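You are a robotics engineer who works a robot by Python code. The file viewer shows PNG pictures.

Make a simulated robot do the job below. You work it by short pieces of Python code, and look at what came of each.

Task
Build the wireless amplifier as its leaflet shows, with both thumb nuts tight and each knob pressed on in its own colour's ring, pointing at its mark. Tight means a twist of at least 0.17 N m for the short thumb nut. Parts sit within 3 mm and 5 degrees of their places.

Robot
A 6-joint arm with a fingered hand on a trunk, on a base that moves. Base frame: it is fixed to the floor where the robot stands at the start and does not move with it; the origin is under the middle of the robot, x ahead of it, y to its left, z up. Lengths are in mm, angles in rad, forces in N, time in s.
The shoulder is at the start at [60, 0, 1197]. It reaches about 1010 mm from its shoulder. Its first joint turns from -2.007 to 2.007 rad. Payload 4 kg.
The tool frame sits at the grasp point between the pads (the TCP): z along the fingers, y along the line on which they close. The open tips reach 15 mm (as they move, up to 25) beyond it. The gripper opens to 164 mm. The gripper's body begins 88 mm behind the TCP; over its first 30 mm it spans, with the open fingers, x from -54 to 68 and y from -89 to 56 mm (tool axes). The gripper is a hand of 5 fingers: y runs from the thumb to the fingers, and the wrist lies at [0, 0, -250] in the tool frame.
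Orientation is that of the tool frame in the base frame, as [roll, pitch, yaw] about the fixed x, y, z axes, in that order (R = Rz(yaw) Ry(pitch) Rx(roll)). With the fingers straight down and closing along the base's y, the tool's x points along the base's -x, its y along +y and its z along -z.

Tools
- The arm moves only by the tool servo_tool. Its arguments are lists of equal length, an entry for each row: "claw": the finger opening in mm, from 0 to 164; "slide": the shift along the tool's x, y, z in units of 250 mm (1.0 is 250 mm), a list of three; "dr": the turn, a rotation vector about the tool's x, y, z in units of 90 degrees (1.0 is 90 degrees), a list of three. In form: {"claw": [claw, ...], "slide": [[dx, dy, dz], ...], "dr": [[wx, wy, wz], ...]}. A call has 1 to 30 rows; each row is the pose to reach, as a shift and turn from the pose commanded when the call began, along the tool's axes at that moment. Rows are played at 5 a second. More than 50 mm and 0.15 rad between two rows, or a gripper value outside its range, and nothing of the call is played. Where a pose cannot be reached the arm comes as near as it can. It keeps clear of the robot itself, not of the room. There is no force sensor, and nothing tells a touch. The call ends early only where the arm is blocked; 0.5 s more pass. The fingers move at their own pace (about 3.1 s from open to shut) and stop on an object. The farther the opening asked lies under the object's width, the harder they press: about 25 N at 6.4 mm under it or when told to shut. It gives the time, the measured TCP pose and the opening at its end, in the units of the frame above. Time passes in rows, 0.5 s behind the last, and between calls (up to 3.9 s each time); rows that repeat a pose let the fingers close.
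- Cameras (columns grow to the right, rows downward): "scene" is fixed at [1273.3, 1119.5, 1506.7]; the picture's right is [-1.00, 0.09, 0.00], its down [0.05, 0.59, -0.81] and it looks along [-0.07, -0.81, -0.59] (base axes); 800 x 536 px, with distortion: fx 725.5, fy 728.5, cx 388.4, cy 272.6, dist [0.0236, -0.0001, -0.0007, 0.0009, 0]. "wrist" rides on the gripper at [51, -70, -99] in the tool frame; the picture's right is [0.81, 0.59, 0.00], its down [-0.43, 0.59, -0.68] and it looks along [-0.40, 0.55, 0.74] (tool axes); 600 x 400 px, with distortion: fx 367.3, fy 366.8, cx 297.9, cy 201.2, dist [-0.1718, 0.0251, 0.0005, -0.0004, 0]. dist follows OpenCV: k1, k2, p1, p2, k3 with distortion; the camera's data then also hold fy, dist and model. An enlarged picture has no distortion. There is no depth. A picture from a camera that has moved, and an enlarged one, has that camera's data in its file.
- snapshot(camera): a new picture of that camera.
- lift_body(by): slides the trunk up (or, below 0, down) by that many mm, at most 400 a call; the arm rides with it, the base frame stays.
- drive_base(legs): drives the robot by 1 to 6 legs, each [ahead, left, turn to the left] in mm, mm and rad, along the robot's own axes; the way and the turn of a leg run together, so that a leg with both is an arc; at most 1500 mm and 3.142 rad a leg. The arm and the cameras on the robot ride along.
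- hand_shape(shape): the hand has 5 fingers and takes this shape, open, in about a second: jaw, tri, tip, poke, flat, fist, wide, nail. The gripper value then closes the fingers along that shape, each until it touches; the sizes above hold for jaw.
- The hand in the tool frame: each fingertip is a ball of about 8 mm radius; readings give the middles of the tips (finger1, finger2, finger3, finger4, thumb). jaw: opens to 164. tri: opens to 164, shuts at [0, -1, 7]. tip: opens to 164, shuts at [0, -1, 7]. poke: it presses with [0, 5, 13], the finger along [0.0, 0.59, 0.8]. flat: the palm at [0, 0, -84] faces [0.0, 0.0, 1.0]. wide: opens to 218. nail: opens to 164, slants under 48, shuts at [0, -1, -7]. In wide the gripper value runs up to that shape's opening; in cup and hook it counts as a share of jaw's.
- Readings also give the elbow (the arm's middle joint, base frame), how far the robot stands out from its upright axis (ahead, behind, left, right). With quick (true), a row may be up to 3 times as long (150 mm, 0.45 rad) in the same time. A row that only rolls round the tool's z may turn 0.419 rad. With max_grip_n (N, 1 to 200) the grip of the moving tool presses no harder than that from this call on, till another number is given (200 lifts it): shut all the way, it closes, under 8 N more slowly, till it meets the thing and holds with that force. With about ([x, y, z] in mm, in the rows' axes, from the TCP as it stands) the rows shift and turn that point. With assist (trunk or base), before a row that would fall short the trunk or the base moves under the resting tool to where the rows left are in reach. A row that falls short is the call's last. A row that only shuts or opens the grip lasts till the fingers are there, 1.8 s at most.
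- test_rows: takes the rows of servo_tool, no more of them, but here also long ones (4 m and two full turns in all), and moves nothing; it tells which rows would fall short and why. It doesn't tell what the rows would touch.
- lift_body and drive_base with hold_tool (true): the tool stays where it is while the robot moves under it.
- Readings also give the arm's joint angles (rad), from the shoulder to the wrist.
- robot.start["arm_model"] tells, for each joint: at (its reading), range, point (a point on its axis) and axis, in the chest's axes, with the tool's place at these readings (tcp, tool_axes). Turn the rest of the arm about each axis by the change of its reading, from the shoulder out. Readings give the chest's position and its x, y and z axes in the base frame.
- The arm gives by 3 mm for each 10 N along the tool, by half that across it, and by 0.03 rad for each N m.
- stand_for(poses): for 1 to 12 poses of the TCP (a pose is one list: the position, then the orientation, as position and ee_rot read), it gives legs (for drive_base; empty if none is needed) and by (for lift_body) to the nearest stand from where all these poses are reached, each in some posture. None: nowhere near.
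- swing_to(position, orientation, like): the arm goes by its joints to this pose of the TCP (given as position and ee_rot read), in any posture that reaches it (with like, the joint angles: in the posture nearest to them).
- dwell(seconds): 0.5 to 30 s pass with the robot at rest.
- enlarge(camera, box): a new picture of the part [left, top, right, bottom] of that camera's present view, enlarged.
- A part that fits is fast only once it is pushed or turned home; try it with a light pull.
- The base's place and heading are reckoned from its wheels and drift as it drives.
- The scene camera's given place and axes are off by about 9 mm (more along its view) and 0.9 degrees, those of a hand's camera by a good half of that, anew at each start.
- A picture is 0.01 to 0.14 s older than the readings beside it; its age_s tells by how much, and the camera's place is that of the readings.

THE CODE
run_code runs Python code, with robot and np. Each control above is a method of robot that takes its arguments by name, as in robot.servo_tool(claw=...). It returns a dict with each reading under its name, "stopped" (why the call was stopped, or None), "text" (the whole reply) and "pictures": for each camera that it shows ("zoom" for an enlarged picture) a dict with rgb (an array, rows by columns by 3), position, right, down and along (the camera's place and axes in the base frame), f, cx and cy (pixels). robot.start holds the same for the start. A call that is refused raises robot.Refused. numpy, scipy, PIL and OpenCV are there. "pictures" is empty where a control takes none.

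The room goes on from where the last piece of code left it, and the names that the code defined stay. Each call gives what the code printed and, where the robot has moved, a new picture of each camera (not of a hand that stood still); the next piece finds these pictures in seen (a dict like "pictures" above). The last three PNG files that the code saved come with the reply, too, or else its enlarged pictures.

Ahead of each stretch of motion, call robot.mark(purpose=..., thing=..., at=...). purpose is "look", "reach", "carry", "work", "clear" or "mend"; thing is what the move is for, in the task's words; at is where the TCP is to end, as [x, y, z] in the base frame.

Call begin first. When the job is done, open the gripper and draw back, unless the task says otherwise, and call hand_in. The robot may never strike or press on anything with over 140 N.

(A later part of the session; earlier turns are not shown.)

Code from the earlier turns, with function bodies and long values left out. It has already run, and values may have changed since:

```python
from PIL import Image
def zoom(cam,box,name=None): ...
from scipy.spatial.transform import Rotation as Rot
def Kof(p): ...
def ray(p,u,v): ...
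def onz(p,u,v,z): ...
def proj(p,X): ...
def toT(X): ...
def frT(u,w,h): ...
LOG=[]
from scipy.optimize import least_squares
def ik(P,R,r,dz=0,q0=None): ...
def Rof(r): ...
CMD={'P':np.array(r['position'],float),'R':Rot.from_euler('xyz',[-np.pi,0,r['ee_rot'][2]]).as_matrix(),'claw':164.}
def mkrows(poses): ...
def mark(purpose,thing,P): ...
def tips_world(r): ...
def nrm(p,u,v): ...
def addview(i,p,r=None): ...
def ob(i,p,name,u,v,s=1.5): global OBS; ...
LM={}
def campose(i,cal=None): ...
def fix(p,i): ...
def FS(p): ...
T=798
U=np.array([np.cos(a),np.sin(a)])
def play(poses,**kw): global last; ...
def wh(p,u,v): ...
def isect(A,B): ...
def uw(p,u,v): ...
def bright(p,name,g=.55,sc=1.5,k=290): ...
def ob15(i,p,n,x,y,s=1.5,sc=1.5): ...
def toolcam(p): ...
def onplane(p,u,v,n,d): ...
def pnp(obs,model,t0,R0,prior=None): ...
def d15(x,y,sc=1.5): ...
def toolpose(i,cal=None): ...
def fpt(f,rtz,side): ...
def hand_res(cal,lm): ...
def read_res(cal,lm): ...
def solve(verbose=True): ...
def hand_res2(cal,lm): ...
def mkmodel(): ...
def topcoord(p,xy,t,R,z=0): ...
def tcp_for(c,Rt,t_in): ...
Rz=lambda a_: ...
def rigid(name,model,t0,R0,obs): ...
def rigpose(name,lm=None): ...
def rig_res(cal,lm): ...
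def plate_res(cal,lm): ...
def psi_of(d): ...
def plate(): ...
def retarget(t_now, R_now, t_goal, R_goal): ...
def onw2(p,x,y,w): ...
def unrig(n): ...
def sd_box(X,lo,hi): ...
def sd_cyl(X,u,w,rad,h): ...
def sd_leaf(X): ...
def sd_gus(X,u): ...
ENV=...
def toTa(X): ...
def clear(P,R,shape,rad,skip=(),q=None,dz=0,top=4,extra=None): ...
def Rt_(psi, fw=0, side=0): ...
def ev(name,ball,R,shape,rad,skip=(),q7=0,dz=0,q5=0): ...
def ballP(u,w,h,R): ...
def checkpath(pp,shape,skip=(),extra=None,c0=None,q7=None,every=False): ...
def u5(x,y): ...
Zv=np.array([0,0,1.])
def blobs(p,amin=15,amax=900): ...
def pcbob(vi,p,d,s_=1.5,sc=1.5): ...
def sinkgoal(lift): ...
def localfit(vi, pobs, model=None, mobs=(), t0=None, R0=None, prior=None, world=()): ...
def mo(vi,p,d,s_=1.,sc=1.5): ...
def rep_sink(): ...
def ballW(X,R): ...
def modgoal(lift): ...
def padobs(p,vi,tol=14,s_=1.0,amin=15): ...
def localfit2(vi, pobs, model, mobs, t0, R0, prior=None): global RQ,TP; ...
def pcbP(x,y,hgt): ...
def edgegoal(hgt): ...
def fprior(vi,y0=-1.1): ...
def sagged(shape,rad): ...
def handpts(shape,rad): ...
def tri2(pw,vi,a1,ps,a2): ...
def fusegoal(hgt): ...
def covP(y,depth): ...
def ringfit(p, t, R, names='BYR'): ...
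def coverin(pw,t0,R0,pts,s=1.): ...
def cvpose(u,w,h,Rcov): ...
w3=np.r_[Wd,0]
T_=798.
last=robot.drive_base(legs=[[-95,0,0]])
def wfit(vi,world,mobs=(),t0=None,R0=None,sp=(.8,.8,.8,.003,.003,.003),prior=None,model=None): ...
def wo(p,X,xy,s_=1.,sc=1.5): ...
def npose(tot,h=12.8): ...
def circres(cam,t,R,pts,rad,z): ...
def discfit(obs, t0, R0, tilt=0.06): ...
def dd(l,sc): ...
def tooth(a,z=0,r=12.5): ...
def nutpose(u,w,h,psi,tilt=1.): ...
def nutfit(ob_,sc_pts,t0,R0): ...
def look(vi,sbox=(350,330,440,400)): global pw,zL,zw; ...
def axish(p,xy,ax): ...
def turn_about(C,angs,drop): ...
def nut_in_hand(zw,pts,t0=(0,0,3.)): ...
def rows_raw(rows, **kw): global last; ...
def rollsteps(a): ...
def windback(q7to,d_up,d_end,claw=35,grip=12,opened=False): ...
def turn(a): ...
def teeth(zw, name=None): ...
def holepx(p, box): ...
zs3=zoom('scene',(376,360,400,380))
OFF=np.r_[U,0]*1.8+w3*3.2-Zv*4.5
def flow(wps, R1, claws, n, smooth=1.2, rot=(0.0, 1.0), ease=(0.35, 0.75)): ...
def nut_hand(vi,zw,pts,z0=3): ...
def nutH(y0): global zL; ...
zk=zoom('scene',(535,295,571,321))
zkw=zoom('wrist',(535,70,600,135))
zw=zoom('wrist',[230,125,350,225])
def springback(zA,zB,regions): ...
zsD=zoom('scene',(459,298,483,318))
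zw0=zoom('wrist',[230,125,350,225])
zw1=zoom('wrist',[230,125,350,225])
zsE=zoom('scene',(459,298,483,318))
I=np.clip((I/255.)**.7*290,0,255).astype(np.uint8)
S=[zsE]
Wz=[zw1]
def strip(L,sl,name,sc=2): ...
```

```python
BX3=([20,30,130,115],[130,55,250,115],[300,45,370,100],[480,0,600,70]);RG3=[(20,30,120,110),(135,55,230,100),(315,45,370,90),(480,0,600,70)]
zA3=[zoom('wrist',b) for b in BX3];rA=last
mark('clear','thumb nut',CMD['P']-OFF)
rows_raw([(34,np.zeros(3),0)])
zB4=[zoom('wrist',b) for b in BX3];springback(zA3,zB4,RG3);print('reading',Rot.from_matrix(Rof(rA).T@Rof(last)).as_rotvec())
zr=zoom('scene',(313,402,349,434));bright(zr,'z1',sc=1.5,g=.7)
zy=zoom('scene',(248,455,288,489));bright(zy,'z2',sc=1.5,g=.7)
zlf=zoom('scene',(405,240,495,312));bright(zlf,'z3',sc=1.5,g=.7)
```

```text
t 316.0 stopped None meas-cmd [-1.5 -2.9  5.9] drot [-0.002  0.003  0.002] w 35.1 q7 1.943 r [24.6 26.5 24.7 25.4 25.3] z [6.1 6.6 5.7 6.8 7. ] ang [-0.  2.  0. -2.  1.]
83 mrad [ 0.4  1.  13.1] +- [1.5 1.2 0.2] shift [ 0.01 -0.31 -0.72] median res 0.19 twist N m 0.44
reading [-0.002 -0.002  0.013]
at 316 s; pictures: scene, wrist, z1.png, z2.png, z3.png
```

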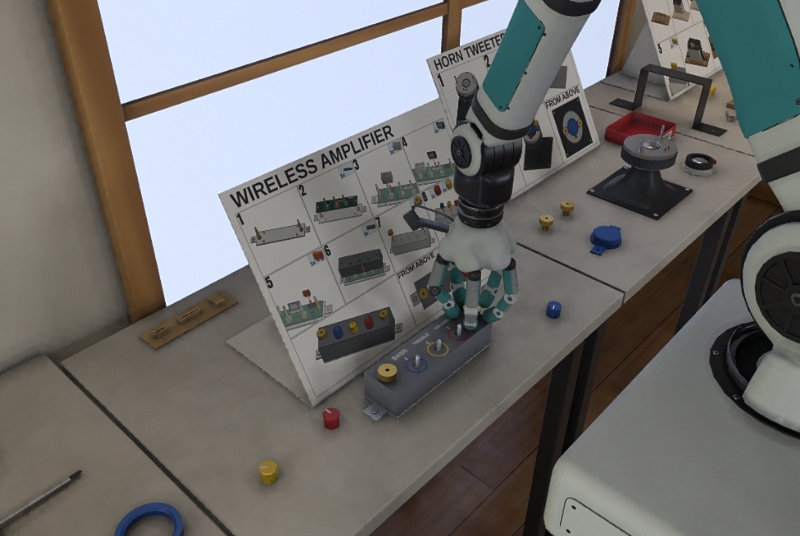

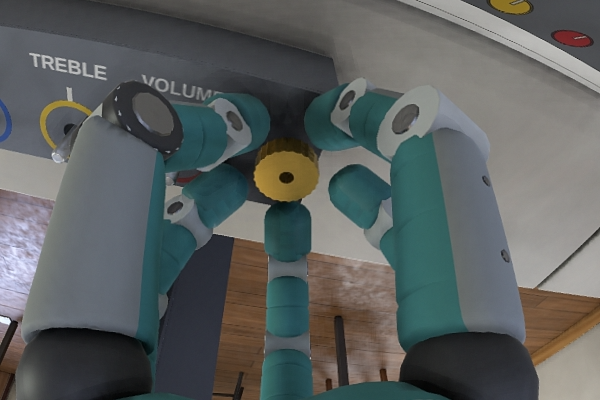

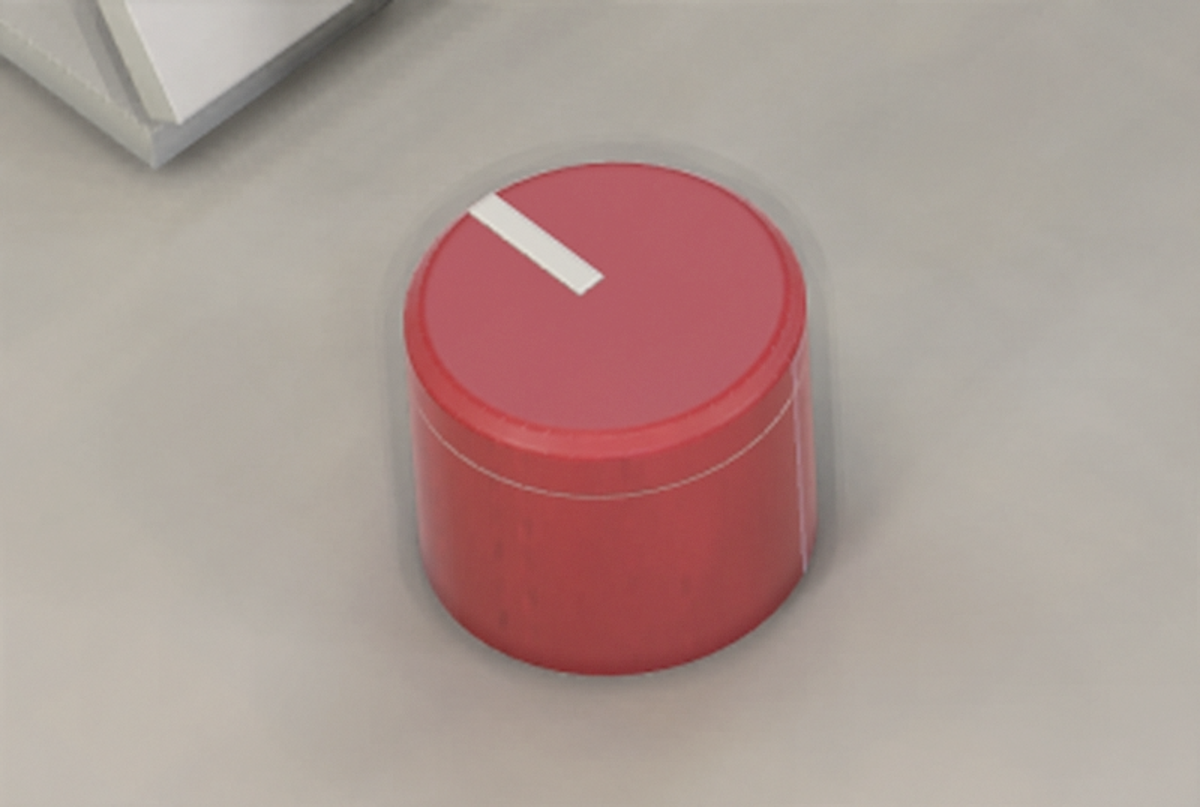

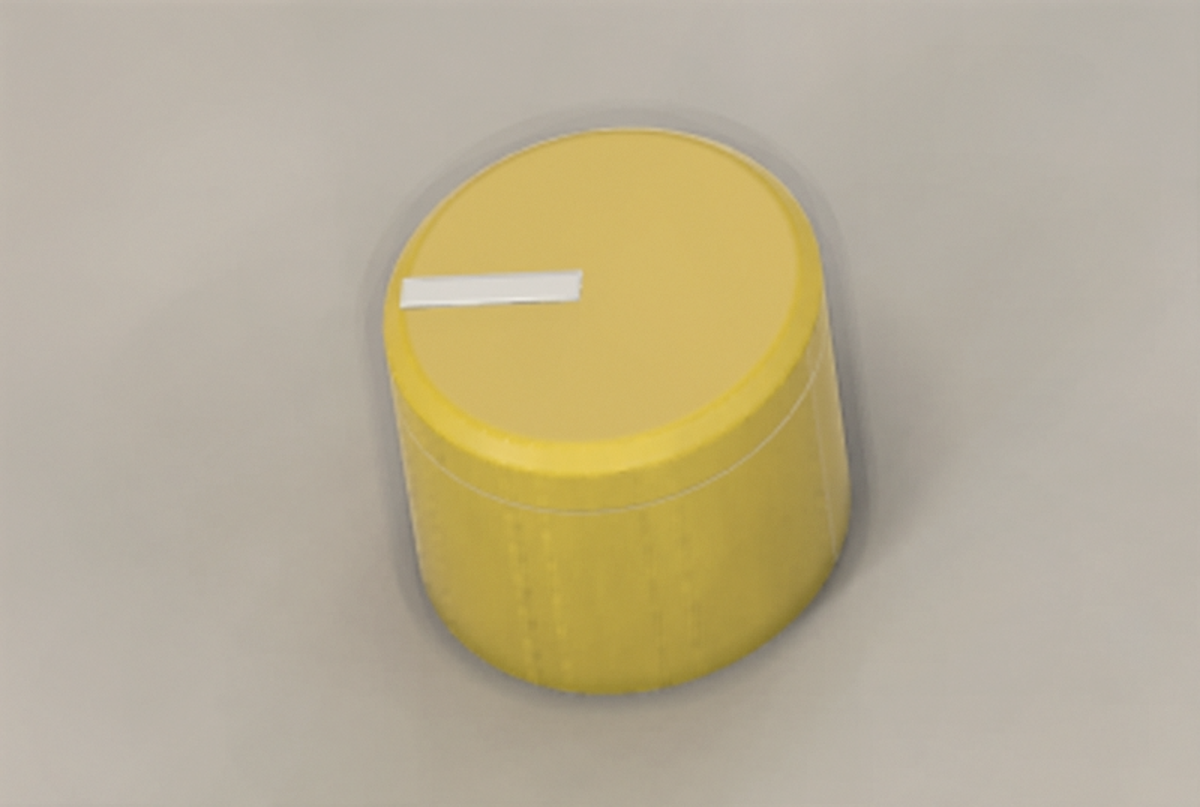

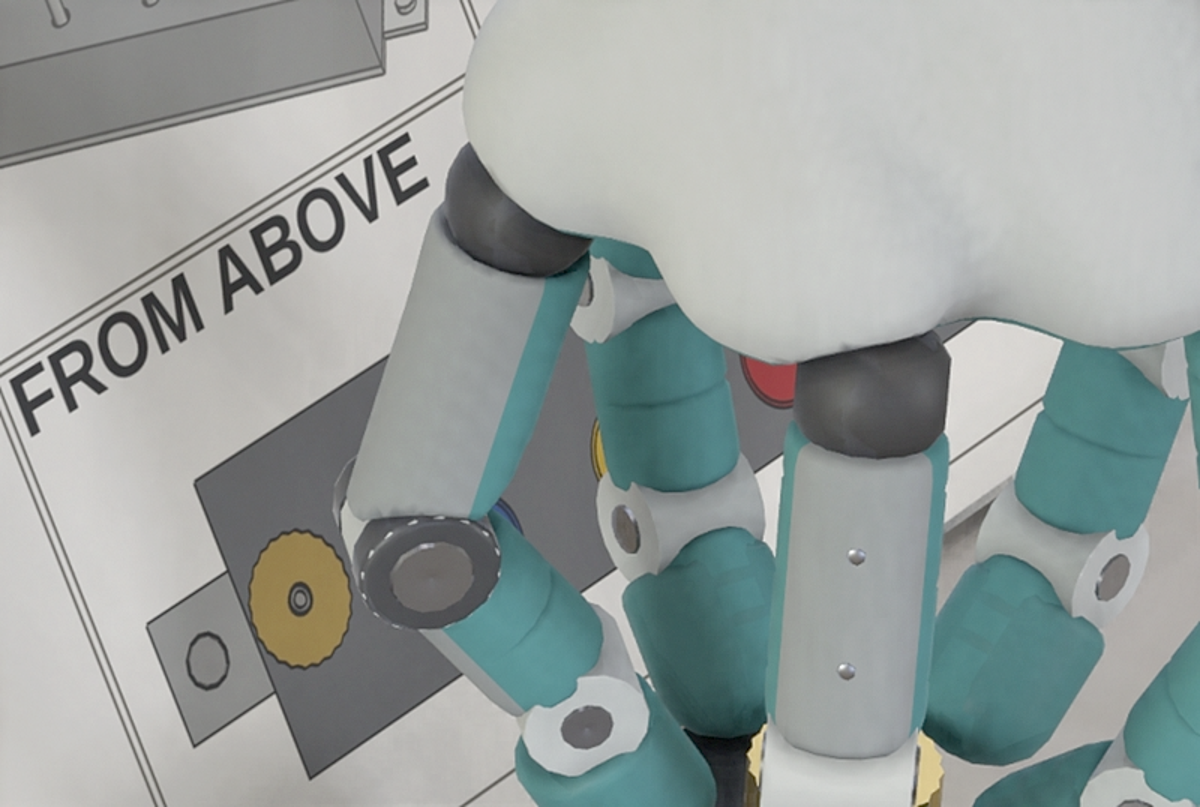

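```python
ENV['nut2']=lambda X:sd_cyl(X,259.1,106.75,12.5,61)
KN={}
def phi(v): return np.degrees(np.arctan2(v@w3,v@np.r_[U,0]))
for n,z_,rim,pt,bot in(('blue',zk,[(478,318),(789,348),(610,238),(655,425),(740,407),(520,380)],((629,337),(599,417)),(615,650)),('red',zr,[(424,305),(787,285),(615,164),(595,430),(470,392),(740,385)],((593,285),(481,200)),(605,675)),('yellow',zy,[(404,310),(798,262),(630,129),(575,441),(455,405),(735,382)],((581,285),(402,293)),(618,694))):
    c=FS(z_)
    for hh in(19.5,):
        X=np.array([toT(onz(c,*d15(*xy),T_+hh)) for xy in rim])[:,:2];s=least_squares(lambda q:np.linalg.norm(X-q[:2],axis=1)-q[2],[*X.mean(0),9])
        a,b=[onz(c,*d15(*xy),T_+hh+.15) for xy in pt];C=frT(*s.x[:2],hh)
        o,d=ray(c,*d15(*bot));dh=-d*[1,1,0]/np.linalg.norm(d[:2]);sb=least_squares(lambda H:proj(c,C+dh*10-Zv*H[0])[0][1]-d15(*bot)[1],[18.])
        KN[n]=(s.x[:2],phi(b-a));print(n,s.x.round(2),s.fun.round(2),'pointer',round(phi(b-a),1),round(phi(b-C),1),np.linalg.norm((a-C)[:2]).round(2),np.linalg.norm((b-C)[:2]).round(2),'height',sb.x)
print('blue by the hand camera',phi(onz(fix(zkw,'W52'),*d15(380,458),T_+19.6)-onz(fix(zkw,'W52'),*d15(535,363),T_+19.6)))
print('marks',[round(phi(LM['m'+k+'o']-LM['ring'+k]),1) for k in 'BYR'],'from the shafts',[round(phi(LM['m'+k+'o']-LM['sh'+k]),1) for k in 'BYR'],'cover',phi(LM['ringB']-LM['ringR'])+90)
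zn=zoom('scene',(376,360,400,380));print('nut1',axish(zn,((390+.5)*1.5-.5,(267.5+.5)*1.5-.5),(435.1,105.15)),np.abs(zn['rgb'][170:370,245:440].astype(float)-zs3['rgb'][170:370,245:440]).mean())
strip([zs3,zn],np.s_[140:470,220:560],'cmp')
```

```text
blue [121.78  51.37   9.9 ] [ 0.07  0.12 -0.06  0.08 -0.15 -0.05] pointer -21.1 -20.9 1.01 10.13 height [19.076]
red [510.92 131.88   9.89] [ 0.05 -0.06 -0.01 -0.11 -0.    0.14] pointer 90.1 89.9 1.06 10.15 height [19.054]
yellow [620.47 123.02   9.85] [-0.04  0.03  0.    0.03  0.03 -0.06] pointer 42.9 41.9 0.97 9.92 height [19.831]
blue by the hand camera -20.183078298108665
marks [np.float64(90.3), np.float64(90.5), np.float64(90.4)] from the shafts [np.float64(88.3), np.float64(88.5), np.float64(88.2)] cover 89.50210020348163
nut1 (np.float64(60.96), array([0.4, 0. ])) 5.390162393162393
at 316 s; pictures: cmp.png
```

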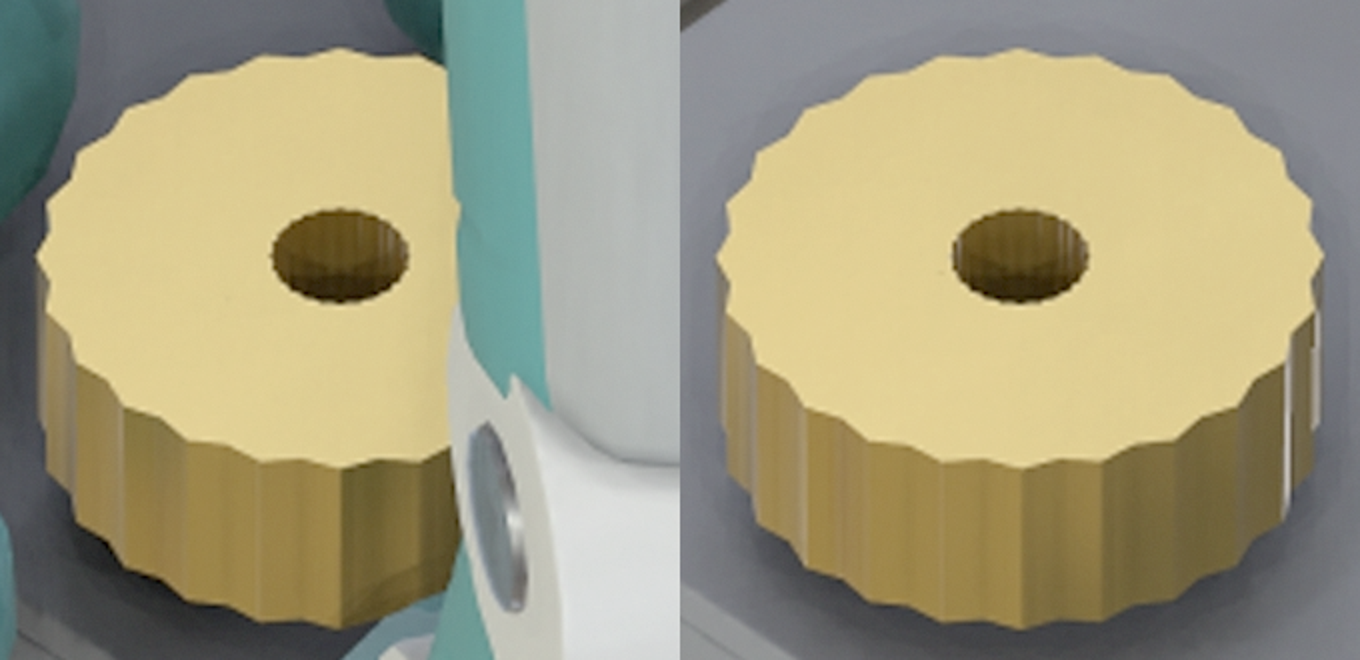

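```python
print(CMD,OFF,KN)
print({k:np.round(toT(v),2) if np.shape(v)==(3,) else v for k,v in LM.items()})
print(ENV)
```

```text
{'P': array([1105.556,  321.027,  858.1  ]), 'R': array([[ 0.114, -0.994,  0.   ],
       [-0.994, -0.114,  0.   ],
       [ 0.   ,  0.   , -1.   ]]), 'claw': 34} [ 3.518 -1.052 -4.5  ] {'blue': (array([121.778,  51.366]), np.float64(-21.1459360599497)), 'red': (array([510.92 , 131.881]), np.float64(90.14415695745019)), 'yellow': (array([620.465, 123.02 ]), np.float64(42.89422004918824))}
{'cv_blue': array([628.5 , 317.04,  43.3 ]), 'cv_h1': array([632.28, 184.9 ,  42.99]), 'cv_red': array([638.95, 229.91,  42.88]), 'cv_yel': array([633.68, 273.55,  43.15]), 'driver': array([771.69, 288.3 ,   5.04]), 'leafBL': array([511.86, 168.52,   5.17]), 'leafTL': array([512.26, 317.83, 266.81]), 'ymark_i': array([621.26, 123.82,  19.25]), 'ymark_o': array([627.83, 129.36,  19.77]), 'p_cBR': array([ 32.98, 454.44,  13.05]), 'p_chipBL': array([183.4 , 447.61,  14.75]), 'p_chipBR': array([165.57, 448.23,  13.98]), 'p_fBL': array([ 75.37, 446.09,  21.34]), 'p_fBR': array([ 53.09, 446.39,  21.18]), 'p_fFL': array([ 75.14, 437.58,  21.17]), 'p_fFR': array([ 51.83, 438.31,  19.99]), 'p_hsR': array([160.47, 438.68,  13.61]), 'p_pad1': array([151.27, 441.27,  13.74]), 'p_pad2': array([154.67, 447.56,  13.73]), 'p_pad3': array([155.54, 449.25,  13.95]), 'p_pad4': array([146.08, 431.42,  13.57]), 'p_rBL': array([ 93.17, 422.37,  24.16]), 'p_rBR': array([ 80.42, 421.87,  26.14]), 'p_rFL': array([ 92.64, 409.01,  23.72]), 'p_rFR': array([ 79.11, 408.89,  23.83]), 'p_sBL': array([129.17, 445.92,  21.22]), 'p_sBR': array([ 91.38, 446.43,  21.08]), 'p_sFL': array([129.26, 436.43,  21.46]), 'p_sFR': array([ 90.95, 437.29,  20.68]), 'p_shB': array([174.27, 414.67,  63.4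 ]), 'p_shR': array([ 86.33, 415.45,  63.4 ]), 'p_shY': array([130.1 , 414.91,  63.46]), 'tblBR': array([  2.25, 499.71,   1.92]), 'p_hsL': array([188.45, 438.48,  13.28]), 'H_dis': array([-690.07, -373.45, -812.64]), 'H_disT': array([-690.02, -373.39, -812.51]), 'H_mid': array([-697.97, -382.02, -844.67]), 'H_midT': array([-697.48, -382.5 , -844.83]), 'bmark_i': array([121.77,  51.52,  18.67]), 'bmark_o': array([129.96,  48.02,  18.39]), 'lf_fr': array([502.04, 172.26,  12.65]), 'lf_nut': array([455.57, 208.14,  75.93]), 'nut2': array([ 61.6 , 126.31,  15.92]), 'plBR': array([247.1 , 135.98,   5.28]), 'plFR': array([246.19,  77.65,   4.71]), 'postL': array([435.3, 105.1,  56.7]), 'postR': array([259.1 , 106.75,  56.8 ]), 'scrR': array([235.24, 106.7 ,   8.42]), 'soBR': array([277.64, 127.41,  11.16]), 'soFR': array([277.45,  85.29,  11.44]), 'tabFR': array([223.86,  95.75,   2.33]), 'soFL': array([417.04,  84.15,  11.42]), 'pcb_r': array([-758.25, -427.32, -796.29]), 'pcb_t': array([346.96, 106.16,  13.62]), 'fu_TBR': array([563.09, 444.08,  26.5 ]), 'fu_TFR': array([563.09, 439.3 ,  26.8 ]), 'hs_BFL': array([487.14, 432.37,  14.18]), 'hs_TBL': array([487.62, 453.88,  36.03]), 'hs_TBR': array([451.75, 454.66,  35.87]), 'hs_TFL': array([487.12, 432.33,  35.64]), 'hs_TFR': array([451.44, 432.92,  35.91]), 'md_BFL': array([537.4 , 441.57,  14.31]), 'md_BFR': array([503.76, 441.85,  14.37]), 'md_TBL': array([537.32, 443.42,  34.99]), 'md_TBR': array([503.56, 444.  ,  35.  ]), 'md_TFL': array([537.31, 441.75,  35.02]), 'md_TFR': array([503.61, 442.32,  35.05]), 'fu_BFR': array([563.11, 439.45,  13.9 ]), 'fu_TBL': array([581.55, 443.94,  26.62]), 'fu_TFL': array([581.47, 438.99,  26.43]), 'sh_TL': array([528.28, 446.49,  32.08]), 'sh_TR': array([508.64, 446.78,  32.05]), 'nut1':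 array([396.21,  32.49,  15.46]), 'shB': array([390.25,  93.55,  62.9 ]), 'Bt': array([403.87, 127.91,  46.9 ]), 'Bb': array([403.89, 121.43,  46.9 ]), 'mBo': array([390.9 , 115.71,  46.9 ]), 'cvBR': array([246.18, 137.16,  46.9 ]), 'cvFR': array([245.8 ,  78.49,  46.9 ]), 'Et': array([287.5 , 128.15,  46.9 ]), 'Eb': array([287.47, 123.39,  46.9 ]), 'Vt': array([318.28, 127.87,  46.9 ]), 'Vb': array([316.53, 123.07,  46.9 ]), 'mRo': array([302.67, 116.43,  46.9 ]), 'mYo': array([346.73, 115.98,  46.9 ]), 'E2t': array([331.41, 127.71,  46.9 ]), 'E2b': array([331.4 , 122.87,  46.9 ]), 'Tt': array([362.46, 127.63,  46.9 ]), 'Tb': array([360.63, 122.39,  46.9 ]), 'ringR': array([302.84,  95.39,  46.9 ]), 'ringY': array([346.91,  95.  ,  46.9 ]), 'ringB': array([391.01,  94.62,  46.9 ]), 'shR': array([302. ,  94.4,  62.9]), 'shY': array([346.15,  93.9 ,  62.9 ])}
{'leaflet': <function sd_leaf at 0x7ffb73400ae0>, 'gusset1': <function <lambda> at 0x7ffb73400180>, 'gusset2': <function <lambda> at 0x7ffb73400900>, 'table': <function <lambda> at 0x7ffb73400540>, 'winpost': <function <lambda> at 0x7ffb734005e0>, 'wall': <function <lambda> at 0x7ffb734004a0>, 'bar': <function <lambda> at 0x7ffb73400400>, 'cover': <function <lambda> at 0x7ffb734d5620>, 'shB': <function <lambda> at 0x7ffb73400d60>, 'shY': <function <lambda> at 0x7ffb73401da0>, 'shR': <function <lambda> at 0x7ffb734a5080>, 'postL': <function <lambda> at 0x7ffb73400cc0>, 'postR': <function <lambda> at 0x7ffb73400ea0>, 'sinkblock': <function <lambda> at 0x7ffb73400c20>, 'modblock': <function <lambda> at 0x7ffb734be200>, 'fuseblock': <function <lambda> at 0x7ffb73400f40>, 'yellow': <function <lambda> at 0x7ffb734009a0>, 'red': <function <lambda> at 0x7ffb734bd940>, 'blue': <function <lambda> at 0x7ffb734bd120>, 'nut1': <function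 <lambda> at 0x7ffb734bc540>, 'nut2': <function <lambda> at 0x7ffb734be700>}
at 316 s; pictures: none, as the robot has not moved
```

```python
r=robot.snapshot(camera='scene');ps=r['pictures']['scene'];bright(ps,'z1',sc=1.5,g=.7,k=270)
cs=FS(ps)
for n,(uw,ph) in KN.items(): print(n,proj(cs,frT(*uw,19.5)))
print(proj(cs,frT(512,168,5)),proj(cs,frT(512,318,267)),proj(cs,frT(200,168,5)),proj(cs,frT(200,318,267)))
c=proj(cs,frT(*KN['blue'][0],12))[0]
zb=zoom('scene',[c[0]-30,c[1]-22,c[0]+30,c[1]+22]);bright(zb,'z2',sc=1.5,g=.7)
```

```text
blue [[554.381 304.873]]
red [[331.293 413.404]]
yellow [[268.014 466.803]]
[[312.615 407.522]] [[218.798 193.501]] [[462.096 302.481]] [[393.892 118.362]]
at 316 s; pictures: z1.png, z2.png
```

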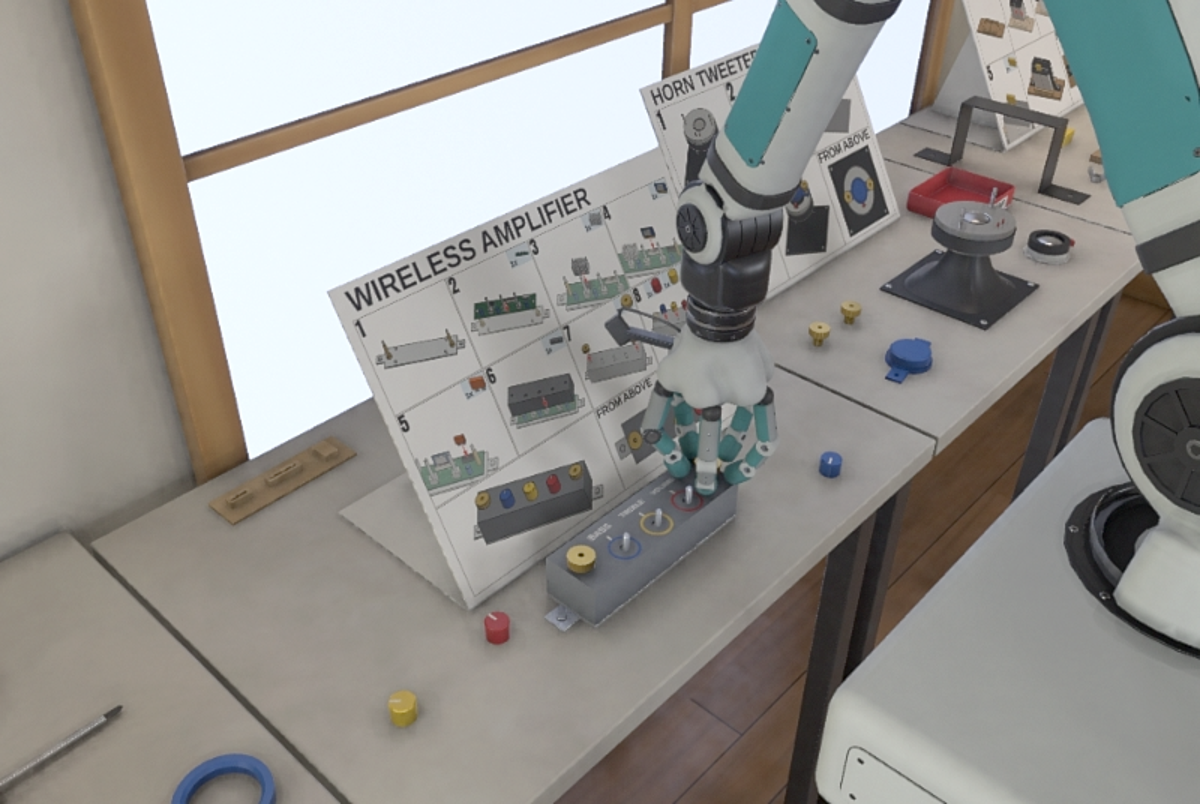

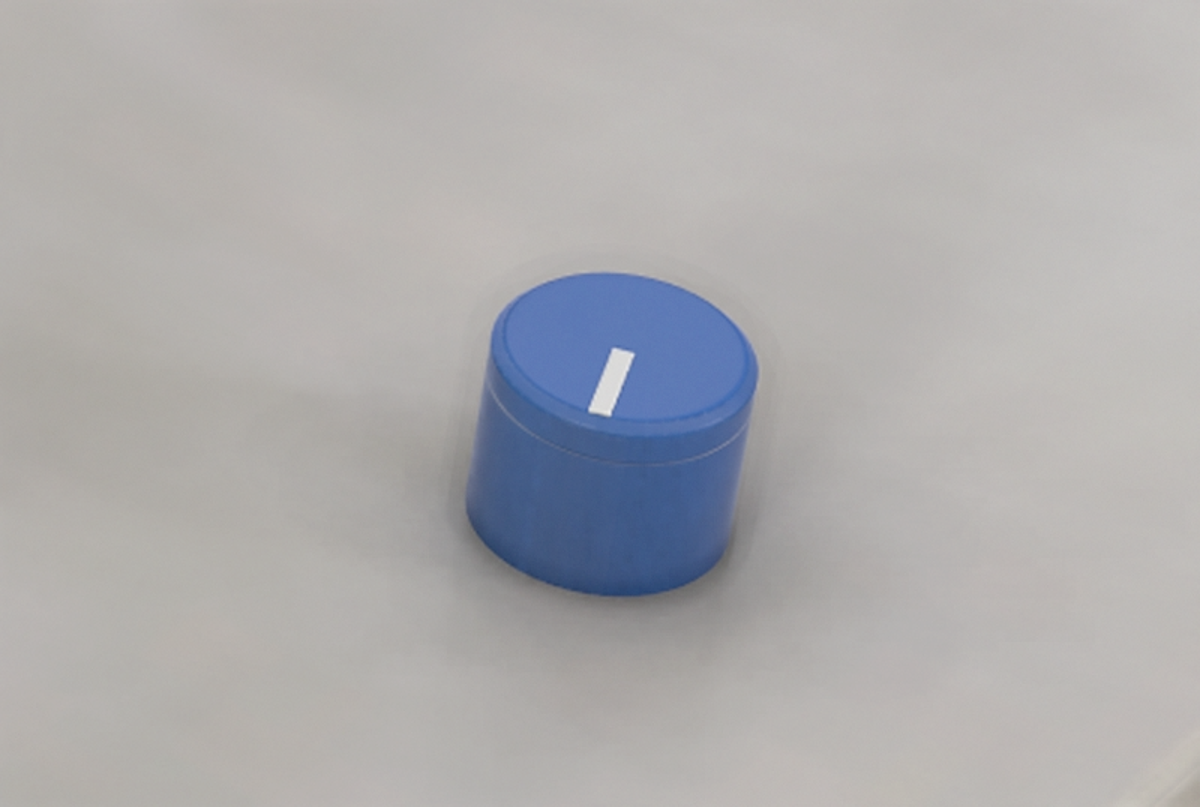

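```python
cb=FS(zb)
top=dd([(503,335),(600,274),(750,368),(650,421),(560,403),(530,291),(700,297),(720,408)],1.5)
seam=dd([(495,400),(560,447),(640,464),(700,455),(745,426)],1.5)
bot=dd([(470,522),(500,557),(560,587),(620,596),(690,583),(724,552)],1.5)
I3=np.eye(3)
def f(x):
    t=frT(x[0],x[1],0)
    return np.r_[circres(cb,t,I3,top,x[3],x[2]),circres(cb,t,I3,seam,x[4],x[5]),circres(cb,t,I3,bot,x[4],1.5)]
s=least_squares(f,[121.8,51.4,19.5,9.9,11,16]);print(s.x.round(2),s.fun.round(2))
a=onz(cb,*d15(623,350),T+s.x[2]);b=onz(cb,*d15(600,414),T+s.x[2]);print(toT(a),toT(b),phi(b-a))
print(last['joint angles'],last['fingertips'],toT(last['position']))
ENV['blue']=(lambda c:(lambda X:np.maximum(np.hypot(X[:,0]-c[0],X[:,1]-c[1])-11,X[:,2]-19.5)))(KN['blue'][0])
ENV['red']=(lambda c:(lambda X:np.maximum(np.hypot(X[:,0]-c[0],X[:,1]-c[1])-11,X[:,2]-19.5)))(KN['red'][0])
ENV['yellow']=(lambda c:(lambda X:np.maximum(np.hypot(X[:,0]-c[0],X[:,1]-c[1])-11,X[:,2]-19.5)))(KN['yellow'][0])
for k in ['nut1','nut2','cover','shB','postL']:
    print(k,ENV[k](np.array([[259.1,106.75,70.],[435.1,105.15,70],[390.25,93.55,70]])))
```

```text
[121.61  51.49  19.2   10.11  11.03  15.57] [-0.01 -0.12  0.08 -0.23  0.05  0.01  0.04  0.17  0.16 -0.03  0.01 -0.09  0.    0.   -0.05  0.01  0.01  0.05 -0.08]
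[122.081  51.463  19.198] [130.715  48.041  19.198] -21.62059321749943
[0.3, 0.604, 0.0, 2.098, -0.003, 0.435, 1.943] [[23.4, -7.7, 6.1], [14.9, 21.9, 6.6], [-14.7, 19.9, 5.7], [-24.4, -6.9, 6.8], [0.3, -25.3, 7.0]] [258.766 106.76   66.   ]
nut1 [163.755   9.     35.003]
nut2 [  9.    163.755 119.652]
cover [23. 23. 23.]
shB [129.003  43.888   7.   ]
postL [173.088  13.     44.846]
at 316 s; pictures: none, as the robot has not moved
```

```python
KN['blue']=(np.array([121.65,51.45]),-21.3)
OFF=frT(1.8,3.2,-4.7)-frT(0,0,0)
Rb=Rt_(-37.2);u,w=KN['blue'][0]
P0=CMD['P'].copy()
wps=[P0+Zv*48,ballP(u+25,w+10,92,Rb),ballP(u,w,62,Rb),ballP(u,w,19.5,Rb)]
pp=flow(wps,Rb,[35,44,44,44],16,smooth=1.0,rot=(.12,.9))
checkpath(pp,'jaw',skip=('postR',),every=True)
for nm,psi,sh in(('blue',-148,'shB'),('yellow',-126,'shY'),('red',-62,'shR')):
    R=Rt_(psi);c=toT(LM[sh]);P=ballP(c[0],c[1],61.5,R)
    q,e=ik(P-OFF,R,last);print(nm,q.round(2),round(e,2),clear(P-OFF,R,'jaw',19,(sh,),q,0,4),clear(P-OFF,R,'jaw',24,(sh,),q,0,4))
for nm,psi in(('yellow',-79),('red',-62)):
    R=Rt_(psi);c=KN[nm][0];P=ballP(c[0],c[1],15,R)
    q,e=ik(P-OFF,R,last);print(nm,q.round(2),round(e,2),clear(P-OFF,R,'jaw',30,(nm,),q,0,4))
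```

```text
max step 18.8 0.135
0 [258. 106.  70.] 34 [ 0.3   0.6   0.    2.1  -0.    0.45  1.94] 0.0 (3.9, 'nut2', 'T2')
1 [258. 106.  80.] 34 [ 0.3   0.57  0.    2.1  -0.    0.47  1.94] 0.0 (9.1, 'nut2', 'T2')
2 [258. 106.  97.] 35 [ 0.3   0.53  0.    2.11 -0.    0.5   1.85] 0.0 (22.9, 'nut2', 'T2')
3 [252. 104. 108.] 35 [ 0.31  0.5   0.    2.12 -0.    0.53  1.7 ] 0.0 (32.5, 'nut2', 'T2')
4 [238.  98. 110.] 37 [ 0.35  0.49  0.    2.12 -0.    0.53  1.53] 0.0 (34.3, 'nut2', 'T2')
5 [221.  91. 108.] 38 [ 0.39  0.5   0.    2.12 -0.    0.52  1.35] 0.0 (32.3, 'nut2', 'T2')
6 [204.  84. 106.] 39 [ 0.43  0.5   0.    2.12 -0.    0.52  1.17] 0.0 (36.3, 'nut2', 'T2')
7 [186.  77. 104.] 41 [ 0.48  0.51  0.    2.11 -0.    0.52  1.  ] 0.0 (47.6, 'nut2', 'T2')
8 [169.  71. 102.] 42 [ 0.52  0.52  0.    2.11 -0.    0.51  0.82] 0.0 (61.6, 'cover', 'T2')
9 [153.  64.  98.] 44 [ 0.56  0.53  0.    2.1  -0.    0.51  0.64] 0.0 (63.4, 'blue', '12')
10 [139.  58.  89.] 44 [ 0.59  0.56  0.    2.09 -0.    0.5   0.48] 0.0 (54.3, 'blue', '12')
11 [128.  54.  75.] 44 [ 0.62  0.6   0.    2.07 -0.    0.47  0.32] 0.0 (40.2, 'blue', '12')
12 [122.  52.  58.] 44 [ 0.63  0.64  0.    2.06 -0.    0.44  0.17] 0.0 (23.7, 'blue', '12')
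13 [122.  51.  42.] 44 [ 0.63  0.68  0.    2.05 -0.    0.41  0.03] 0.0 (10.9, 'blue', 'T2')
14 [122.  51.  31.] 44 [ 0.63  0.71  0.    2.04 -0.    0.39  0.03] 0.0 (10.9, 'blue', 'T2')
15 [122.  51.  27.] 44 [ 0.63  0.72  0.    2.03 -0.    0.39  0.03] 0.0 (10.0, 'table', '12')
rows 16 worst [((3.9, 'nut2', 'T2'), 0), ((9.1, 'nut2', 'T2'), 1), ((10.0, 'table', '12'), 15)] end q [ 0.63  0.72  0.    2.03 -0.    0.39  0.03]
blue [-0.    0.55  0.    2.19 -0.    0.39  2.6 ] 0.0 [(6.5, 'cover', '12'), (8.5, 'nut1', '42'), (12.4, 'shY', '22'), (18.4, 'postL', '42')] [(6.0, 'nut1', '42'), (6.5, 'cover', '12'), (9.8, 'shY', '22'), (15.9, 'postL', '42')]
yellow [ 0.1   0.56  0.    2.19 -0.    0.4   2.11] 0.0 [(6.5, 'cover', '12'), (8.7, 'shR', '22'), (17.1, 'shB', '42'), (37.5, 'nut2', '21')] [(4.9, 'shR', '22'), (6.5, 'cover', '12'), (15.6, 'shB', '42'), (34.0, 'nut2', '21')]
red [ 0.21  0.57  0.    2.17 -0.    0.41  0.89] 0.0 [(6.0, 'nut2', '32'), (6.5, 'cover', '12'), (14.1, 'shY', 'T2'), (15.3, 'postR', '32')] [(3.1, 'nut2', '32'), (6.5, 'cover', '12'), (11.9, 'shY', 'T2'), (12.4, 'postR', '32')]
yellow [-0.48  0.8   0.    1.87 -0.    0.47  1.88] 0.0 [(5.5, 'table', '12'), (42.8, 'red', '30'), (61.6, 'leaflet', '20'), (107.3, 'cover', '30')]
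red [-0.26  0.75  0.    1.98 -0.    0.41  1.36] 0.0 [(0.1, 'cover', '31'), (0.9, 'nut1', '30'), (2.1, 'leaflet', '20'), (5.5, 'table', '12')]
at 316 s; pictures: none, as the robot has not moved
```

```python
mark('reach','blue knob',ballP(u,w,15.2,Rb)-OFF)
play(pp,max_grip_n=12)
print(last['fingertips'])
c=proj(cs,frT(u,w,14))[0]
look('W53',(c[0]-45,c[1]-38,c[0]+45,c[1]+28))
```

```text
t 319.4 cmd [123.45  54.65  21.8 ] meas-cmd [-2.207 -2.695  4.   ] drot [-0.002 -0.     0.002] width 44.9 chest z 1193.5 q7 0.03 {}
[[27.2, -9.3, 5.8], [17.9, 23.3, 6.5], [-18.1, 24.0, 6.3], [-28.0, -9.0, 5.7], [-0.4, -30.4, 6.5]]
at 319 s; pictures: scene, wrist, z1.png, z3.png
```

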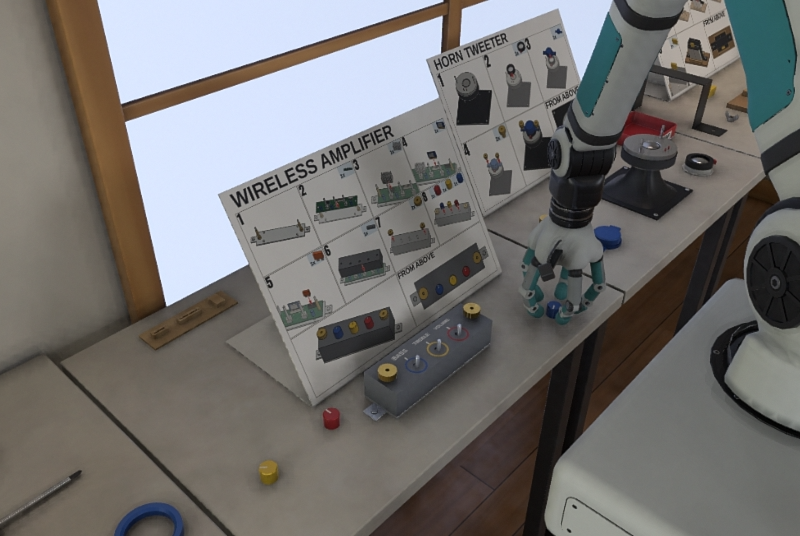

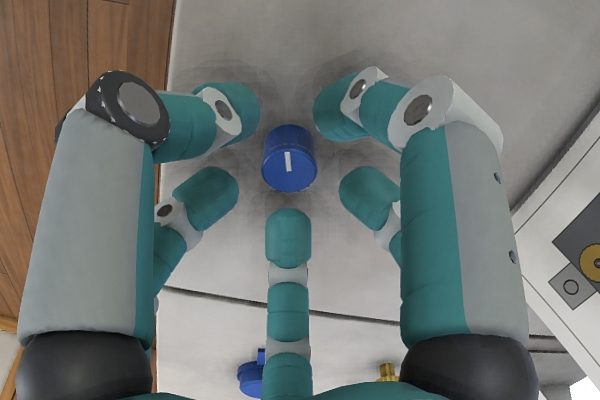

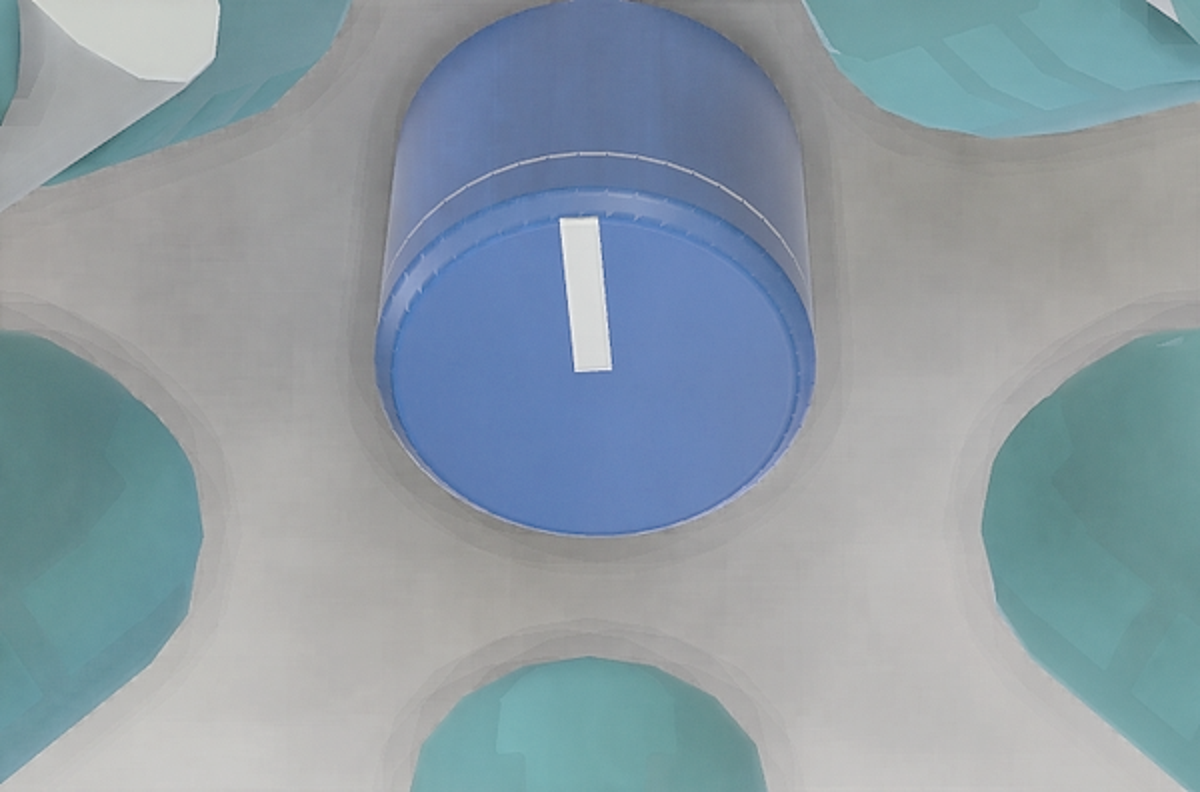

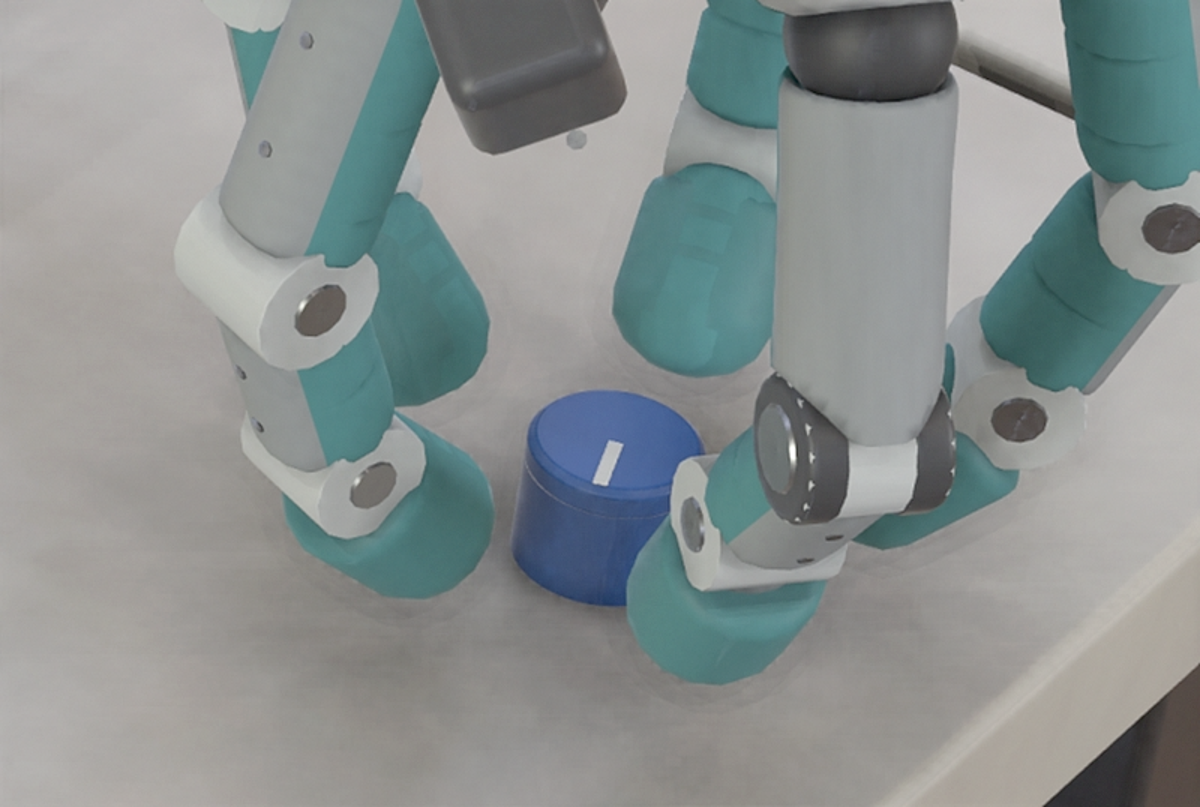

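```python
def toolcam(p,vi):
    # the wrist camera in the tool's frame
    q=fix(p,vi);t,R=toolpose(vi);q=dict(q);q['position']=R.T@(np.array(q['position'])-t)
    for k in('right','down','along'): q[k]=R.T@np.array(q[k])
    return q
def knobhand(p,vi,top,seam,bot,ptr,t0=(0,0,4.),tilt=.03):
    ct=toolcam(p,vi);obs=[(ct,'r',dd(top,2),10.05,0,.1),(ct,'r',dd(seam,2),11.0,3.7,.1)]
    if bot: obs.append((ct,'r',dd(bot,2),11.0,17.8,.15))
    t,R=discfit(obs,np.array(t0,float),np.eye(3),tilt)
    X=[]
    for xy in dd(ptr,2):
        o,d=ray(ct,*xy);X.append(o+d*((t-o)@R[:,2])/(d@R[:,2]))
    # ptr: two outer corners, two inner corners
    v=(X[0]+X[1]-X[2]-X[3])/2;v2=(X[0]+X[1])/2-t
    print('t',t.round(2),'tilt',np.degrees(Rot.from_matrix(R).as_rotvec()).round(2),'ptr ang',np.degrees(np.arctan2(v[1],v[0])).round(2),np.degrees(np.arctan2(v2[1],v2[0])).round(2),'len',np.linalg.norm(v).round(2),np.linalg.norm(v2).round(2))
    return t,R,v/np.linalg.norm(v)
t,R,v=knobhand(zw,'W53',[(392,380),(420,297),(500,234),(690,230),(770,297),(797,390),(740,490),(600,534),(450,490)],[(400,255),(450,199),(520,164),(592,153),(660,163),(740,200),(790,255)],[(470,37),(540,4),(720,38)],[(560,219),(598,218),(611,370),(574,372)],tilt=.005)
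tt,Rt=toolpose('W53');print(toT(tt+Rt@t),phi(Rt@v),toT(tt))
```

```text
res [ 0.3 -0.9  0.1 -1.2 -0.3  2.5 -0.3 -0.2  0.6 -1.   1.8 -1.2 -0.4  0.4  0.9 -0.1 -0.3 -1.   0.2  1.3 -0.8] sd [0.14 0.19 0.33] [0.23 0.28]
t [0.18 0.6  7.48] tilt [ 0.09 -0.26  0.  ] ptr ang -57.46 -57.95 len 9.13 9.9
[119.905  52.328  19.036] -20.250489999435686 [120.138  51.727  26.512]
at 319 s; pictures: none, as the robot has not moved
```

```python
d=CMD['R']@np.array([.5,.6,5.0])
rows_raw([(38,d*.5,0),(31,d,0),(0,d,0)],max_grip_n=12)
look('W54',(c[0]-45,c[1]-38,c[0]+45,c[1]+28))
```

```text
t 321.5 stopped None meas-cmd [-1.4 -4.1  4.5] drot [-0.003 -0.     0.002] w 18.2 q7 0.03 r [16.  17.1 16.8 15.4 16.5] z [6.5 6.6 5.6 7.2 6.1] ang [-1. -1.  2.  1. -0.]
at 322 s; pictures: scene, wrist, z1.png, z3.png
```

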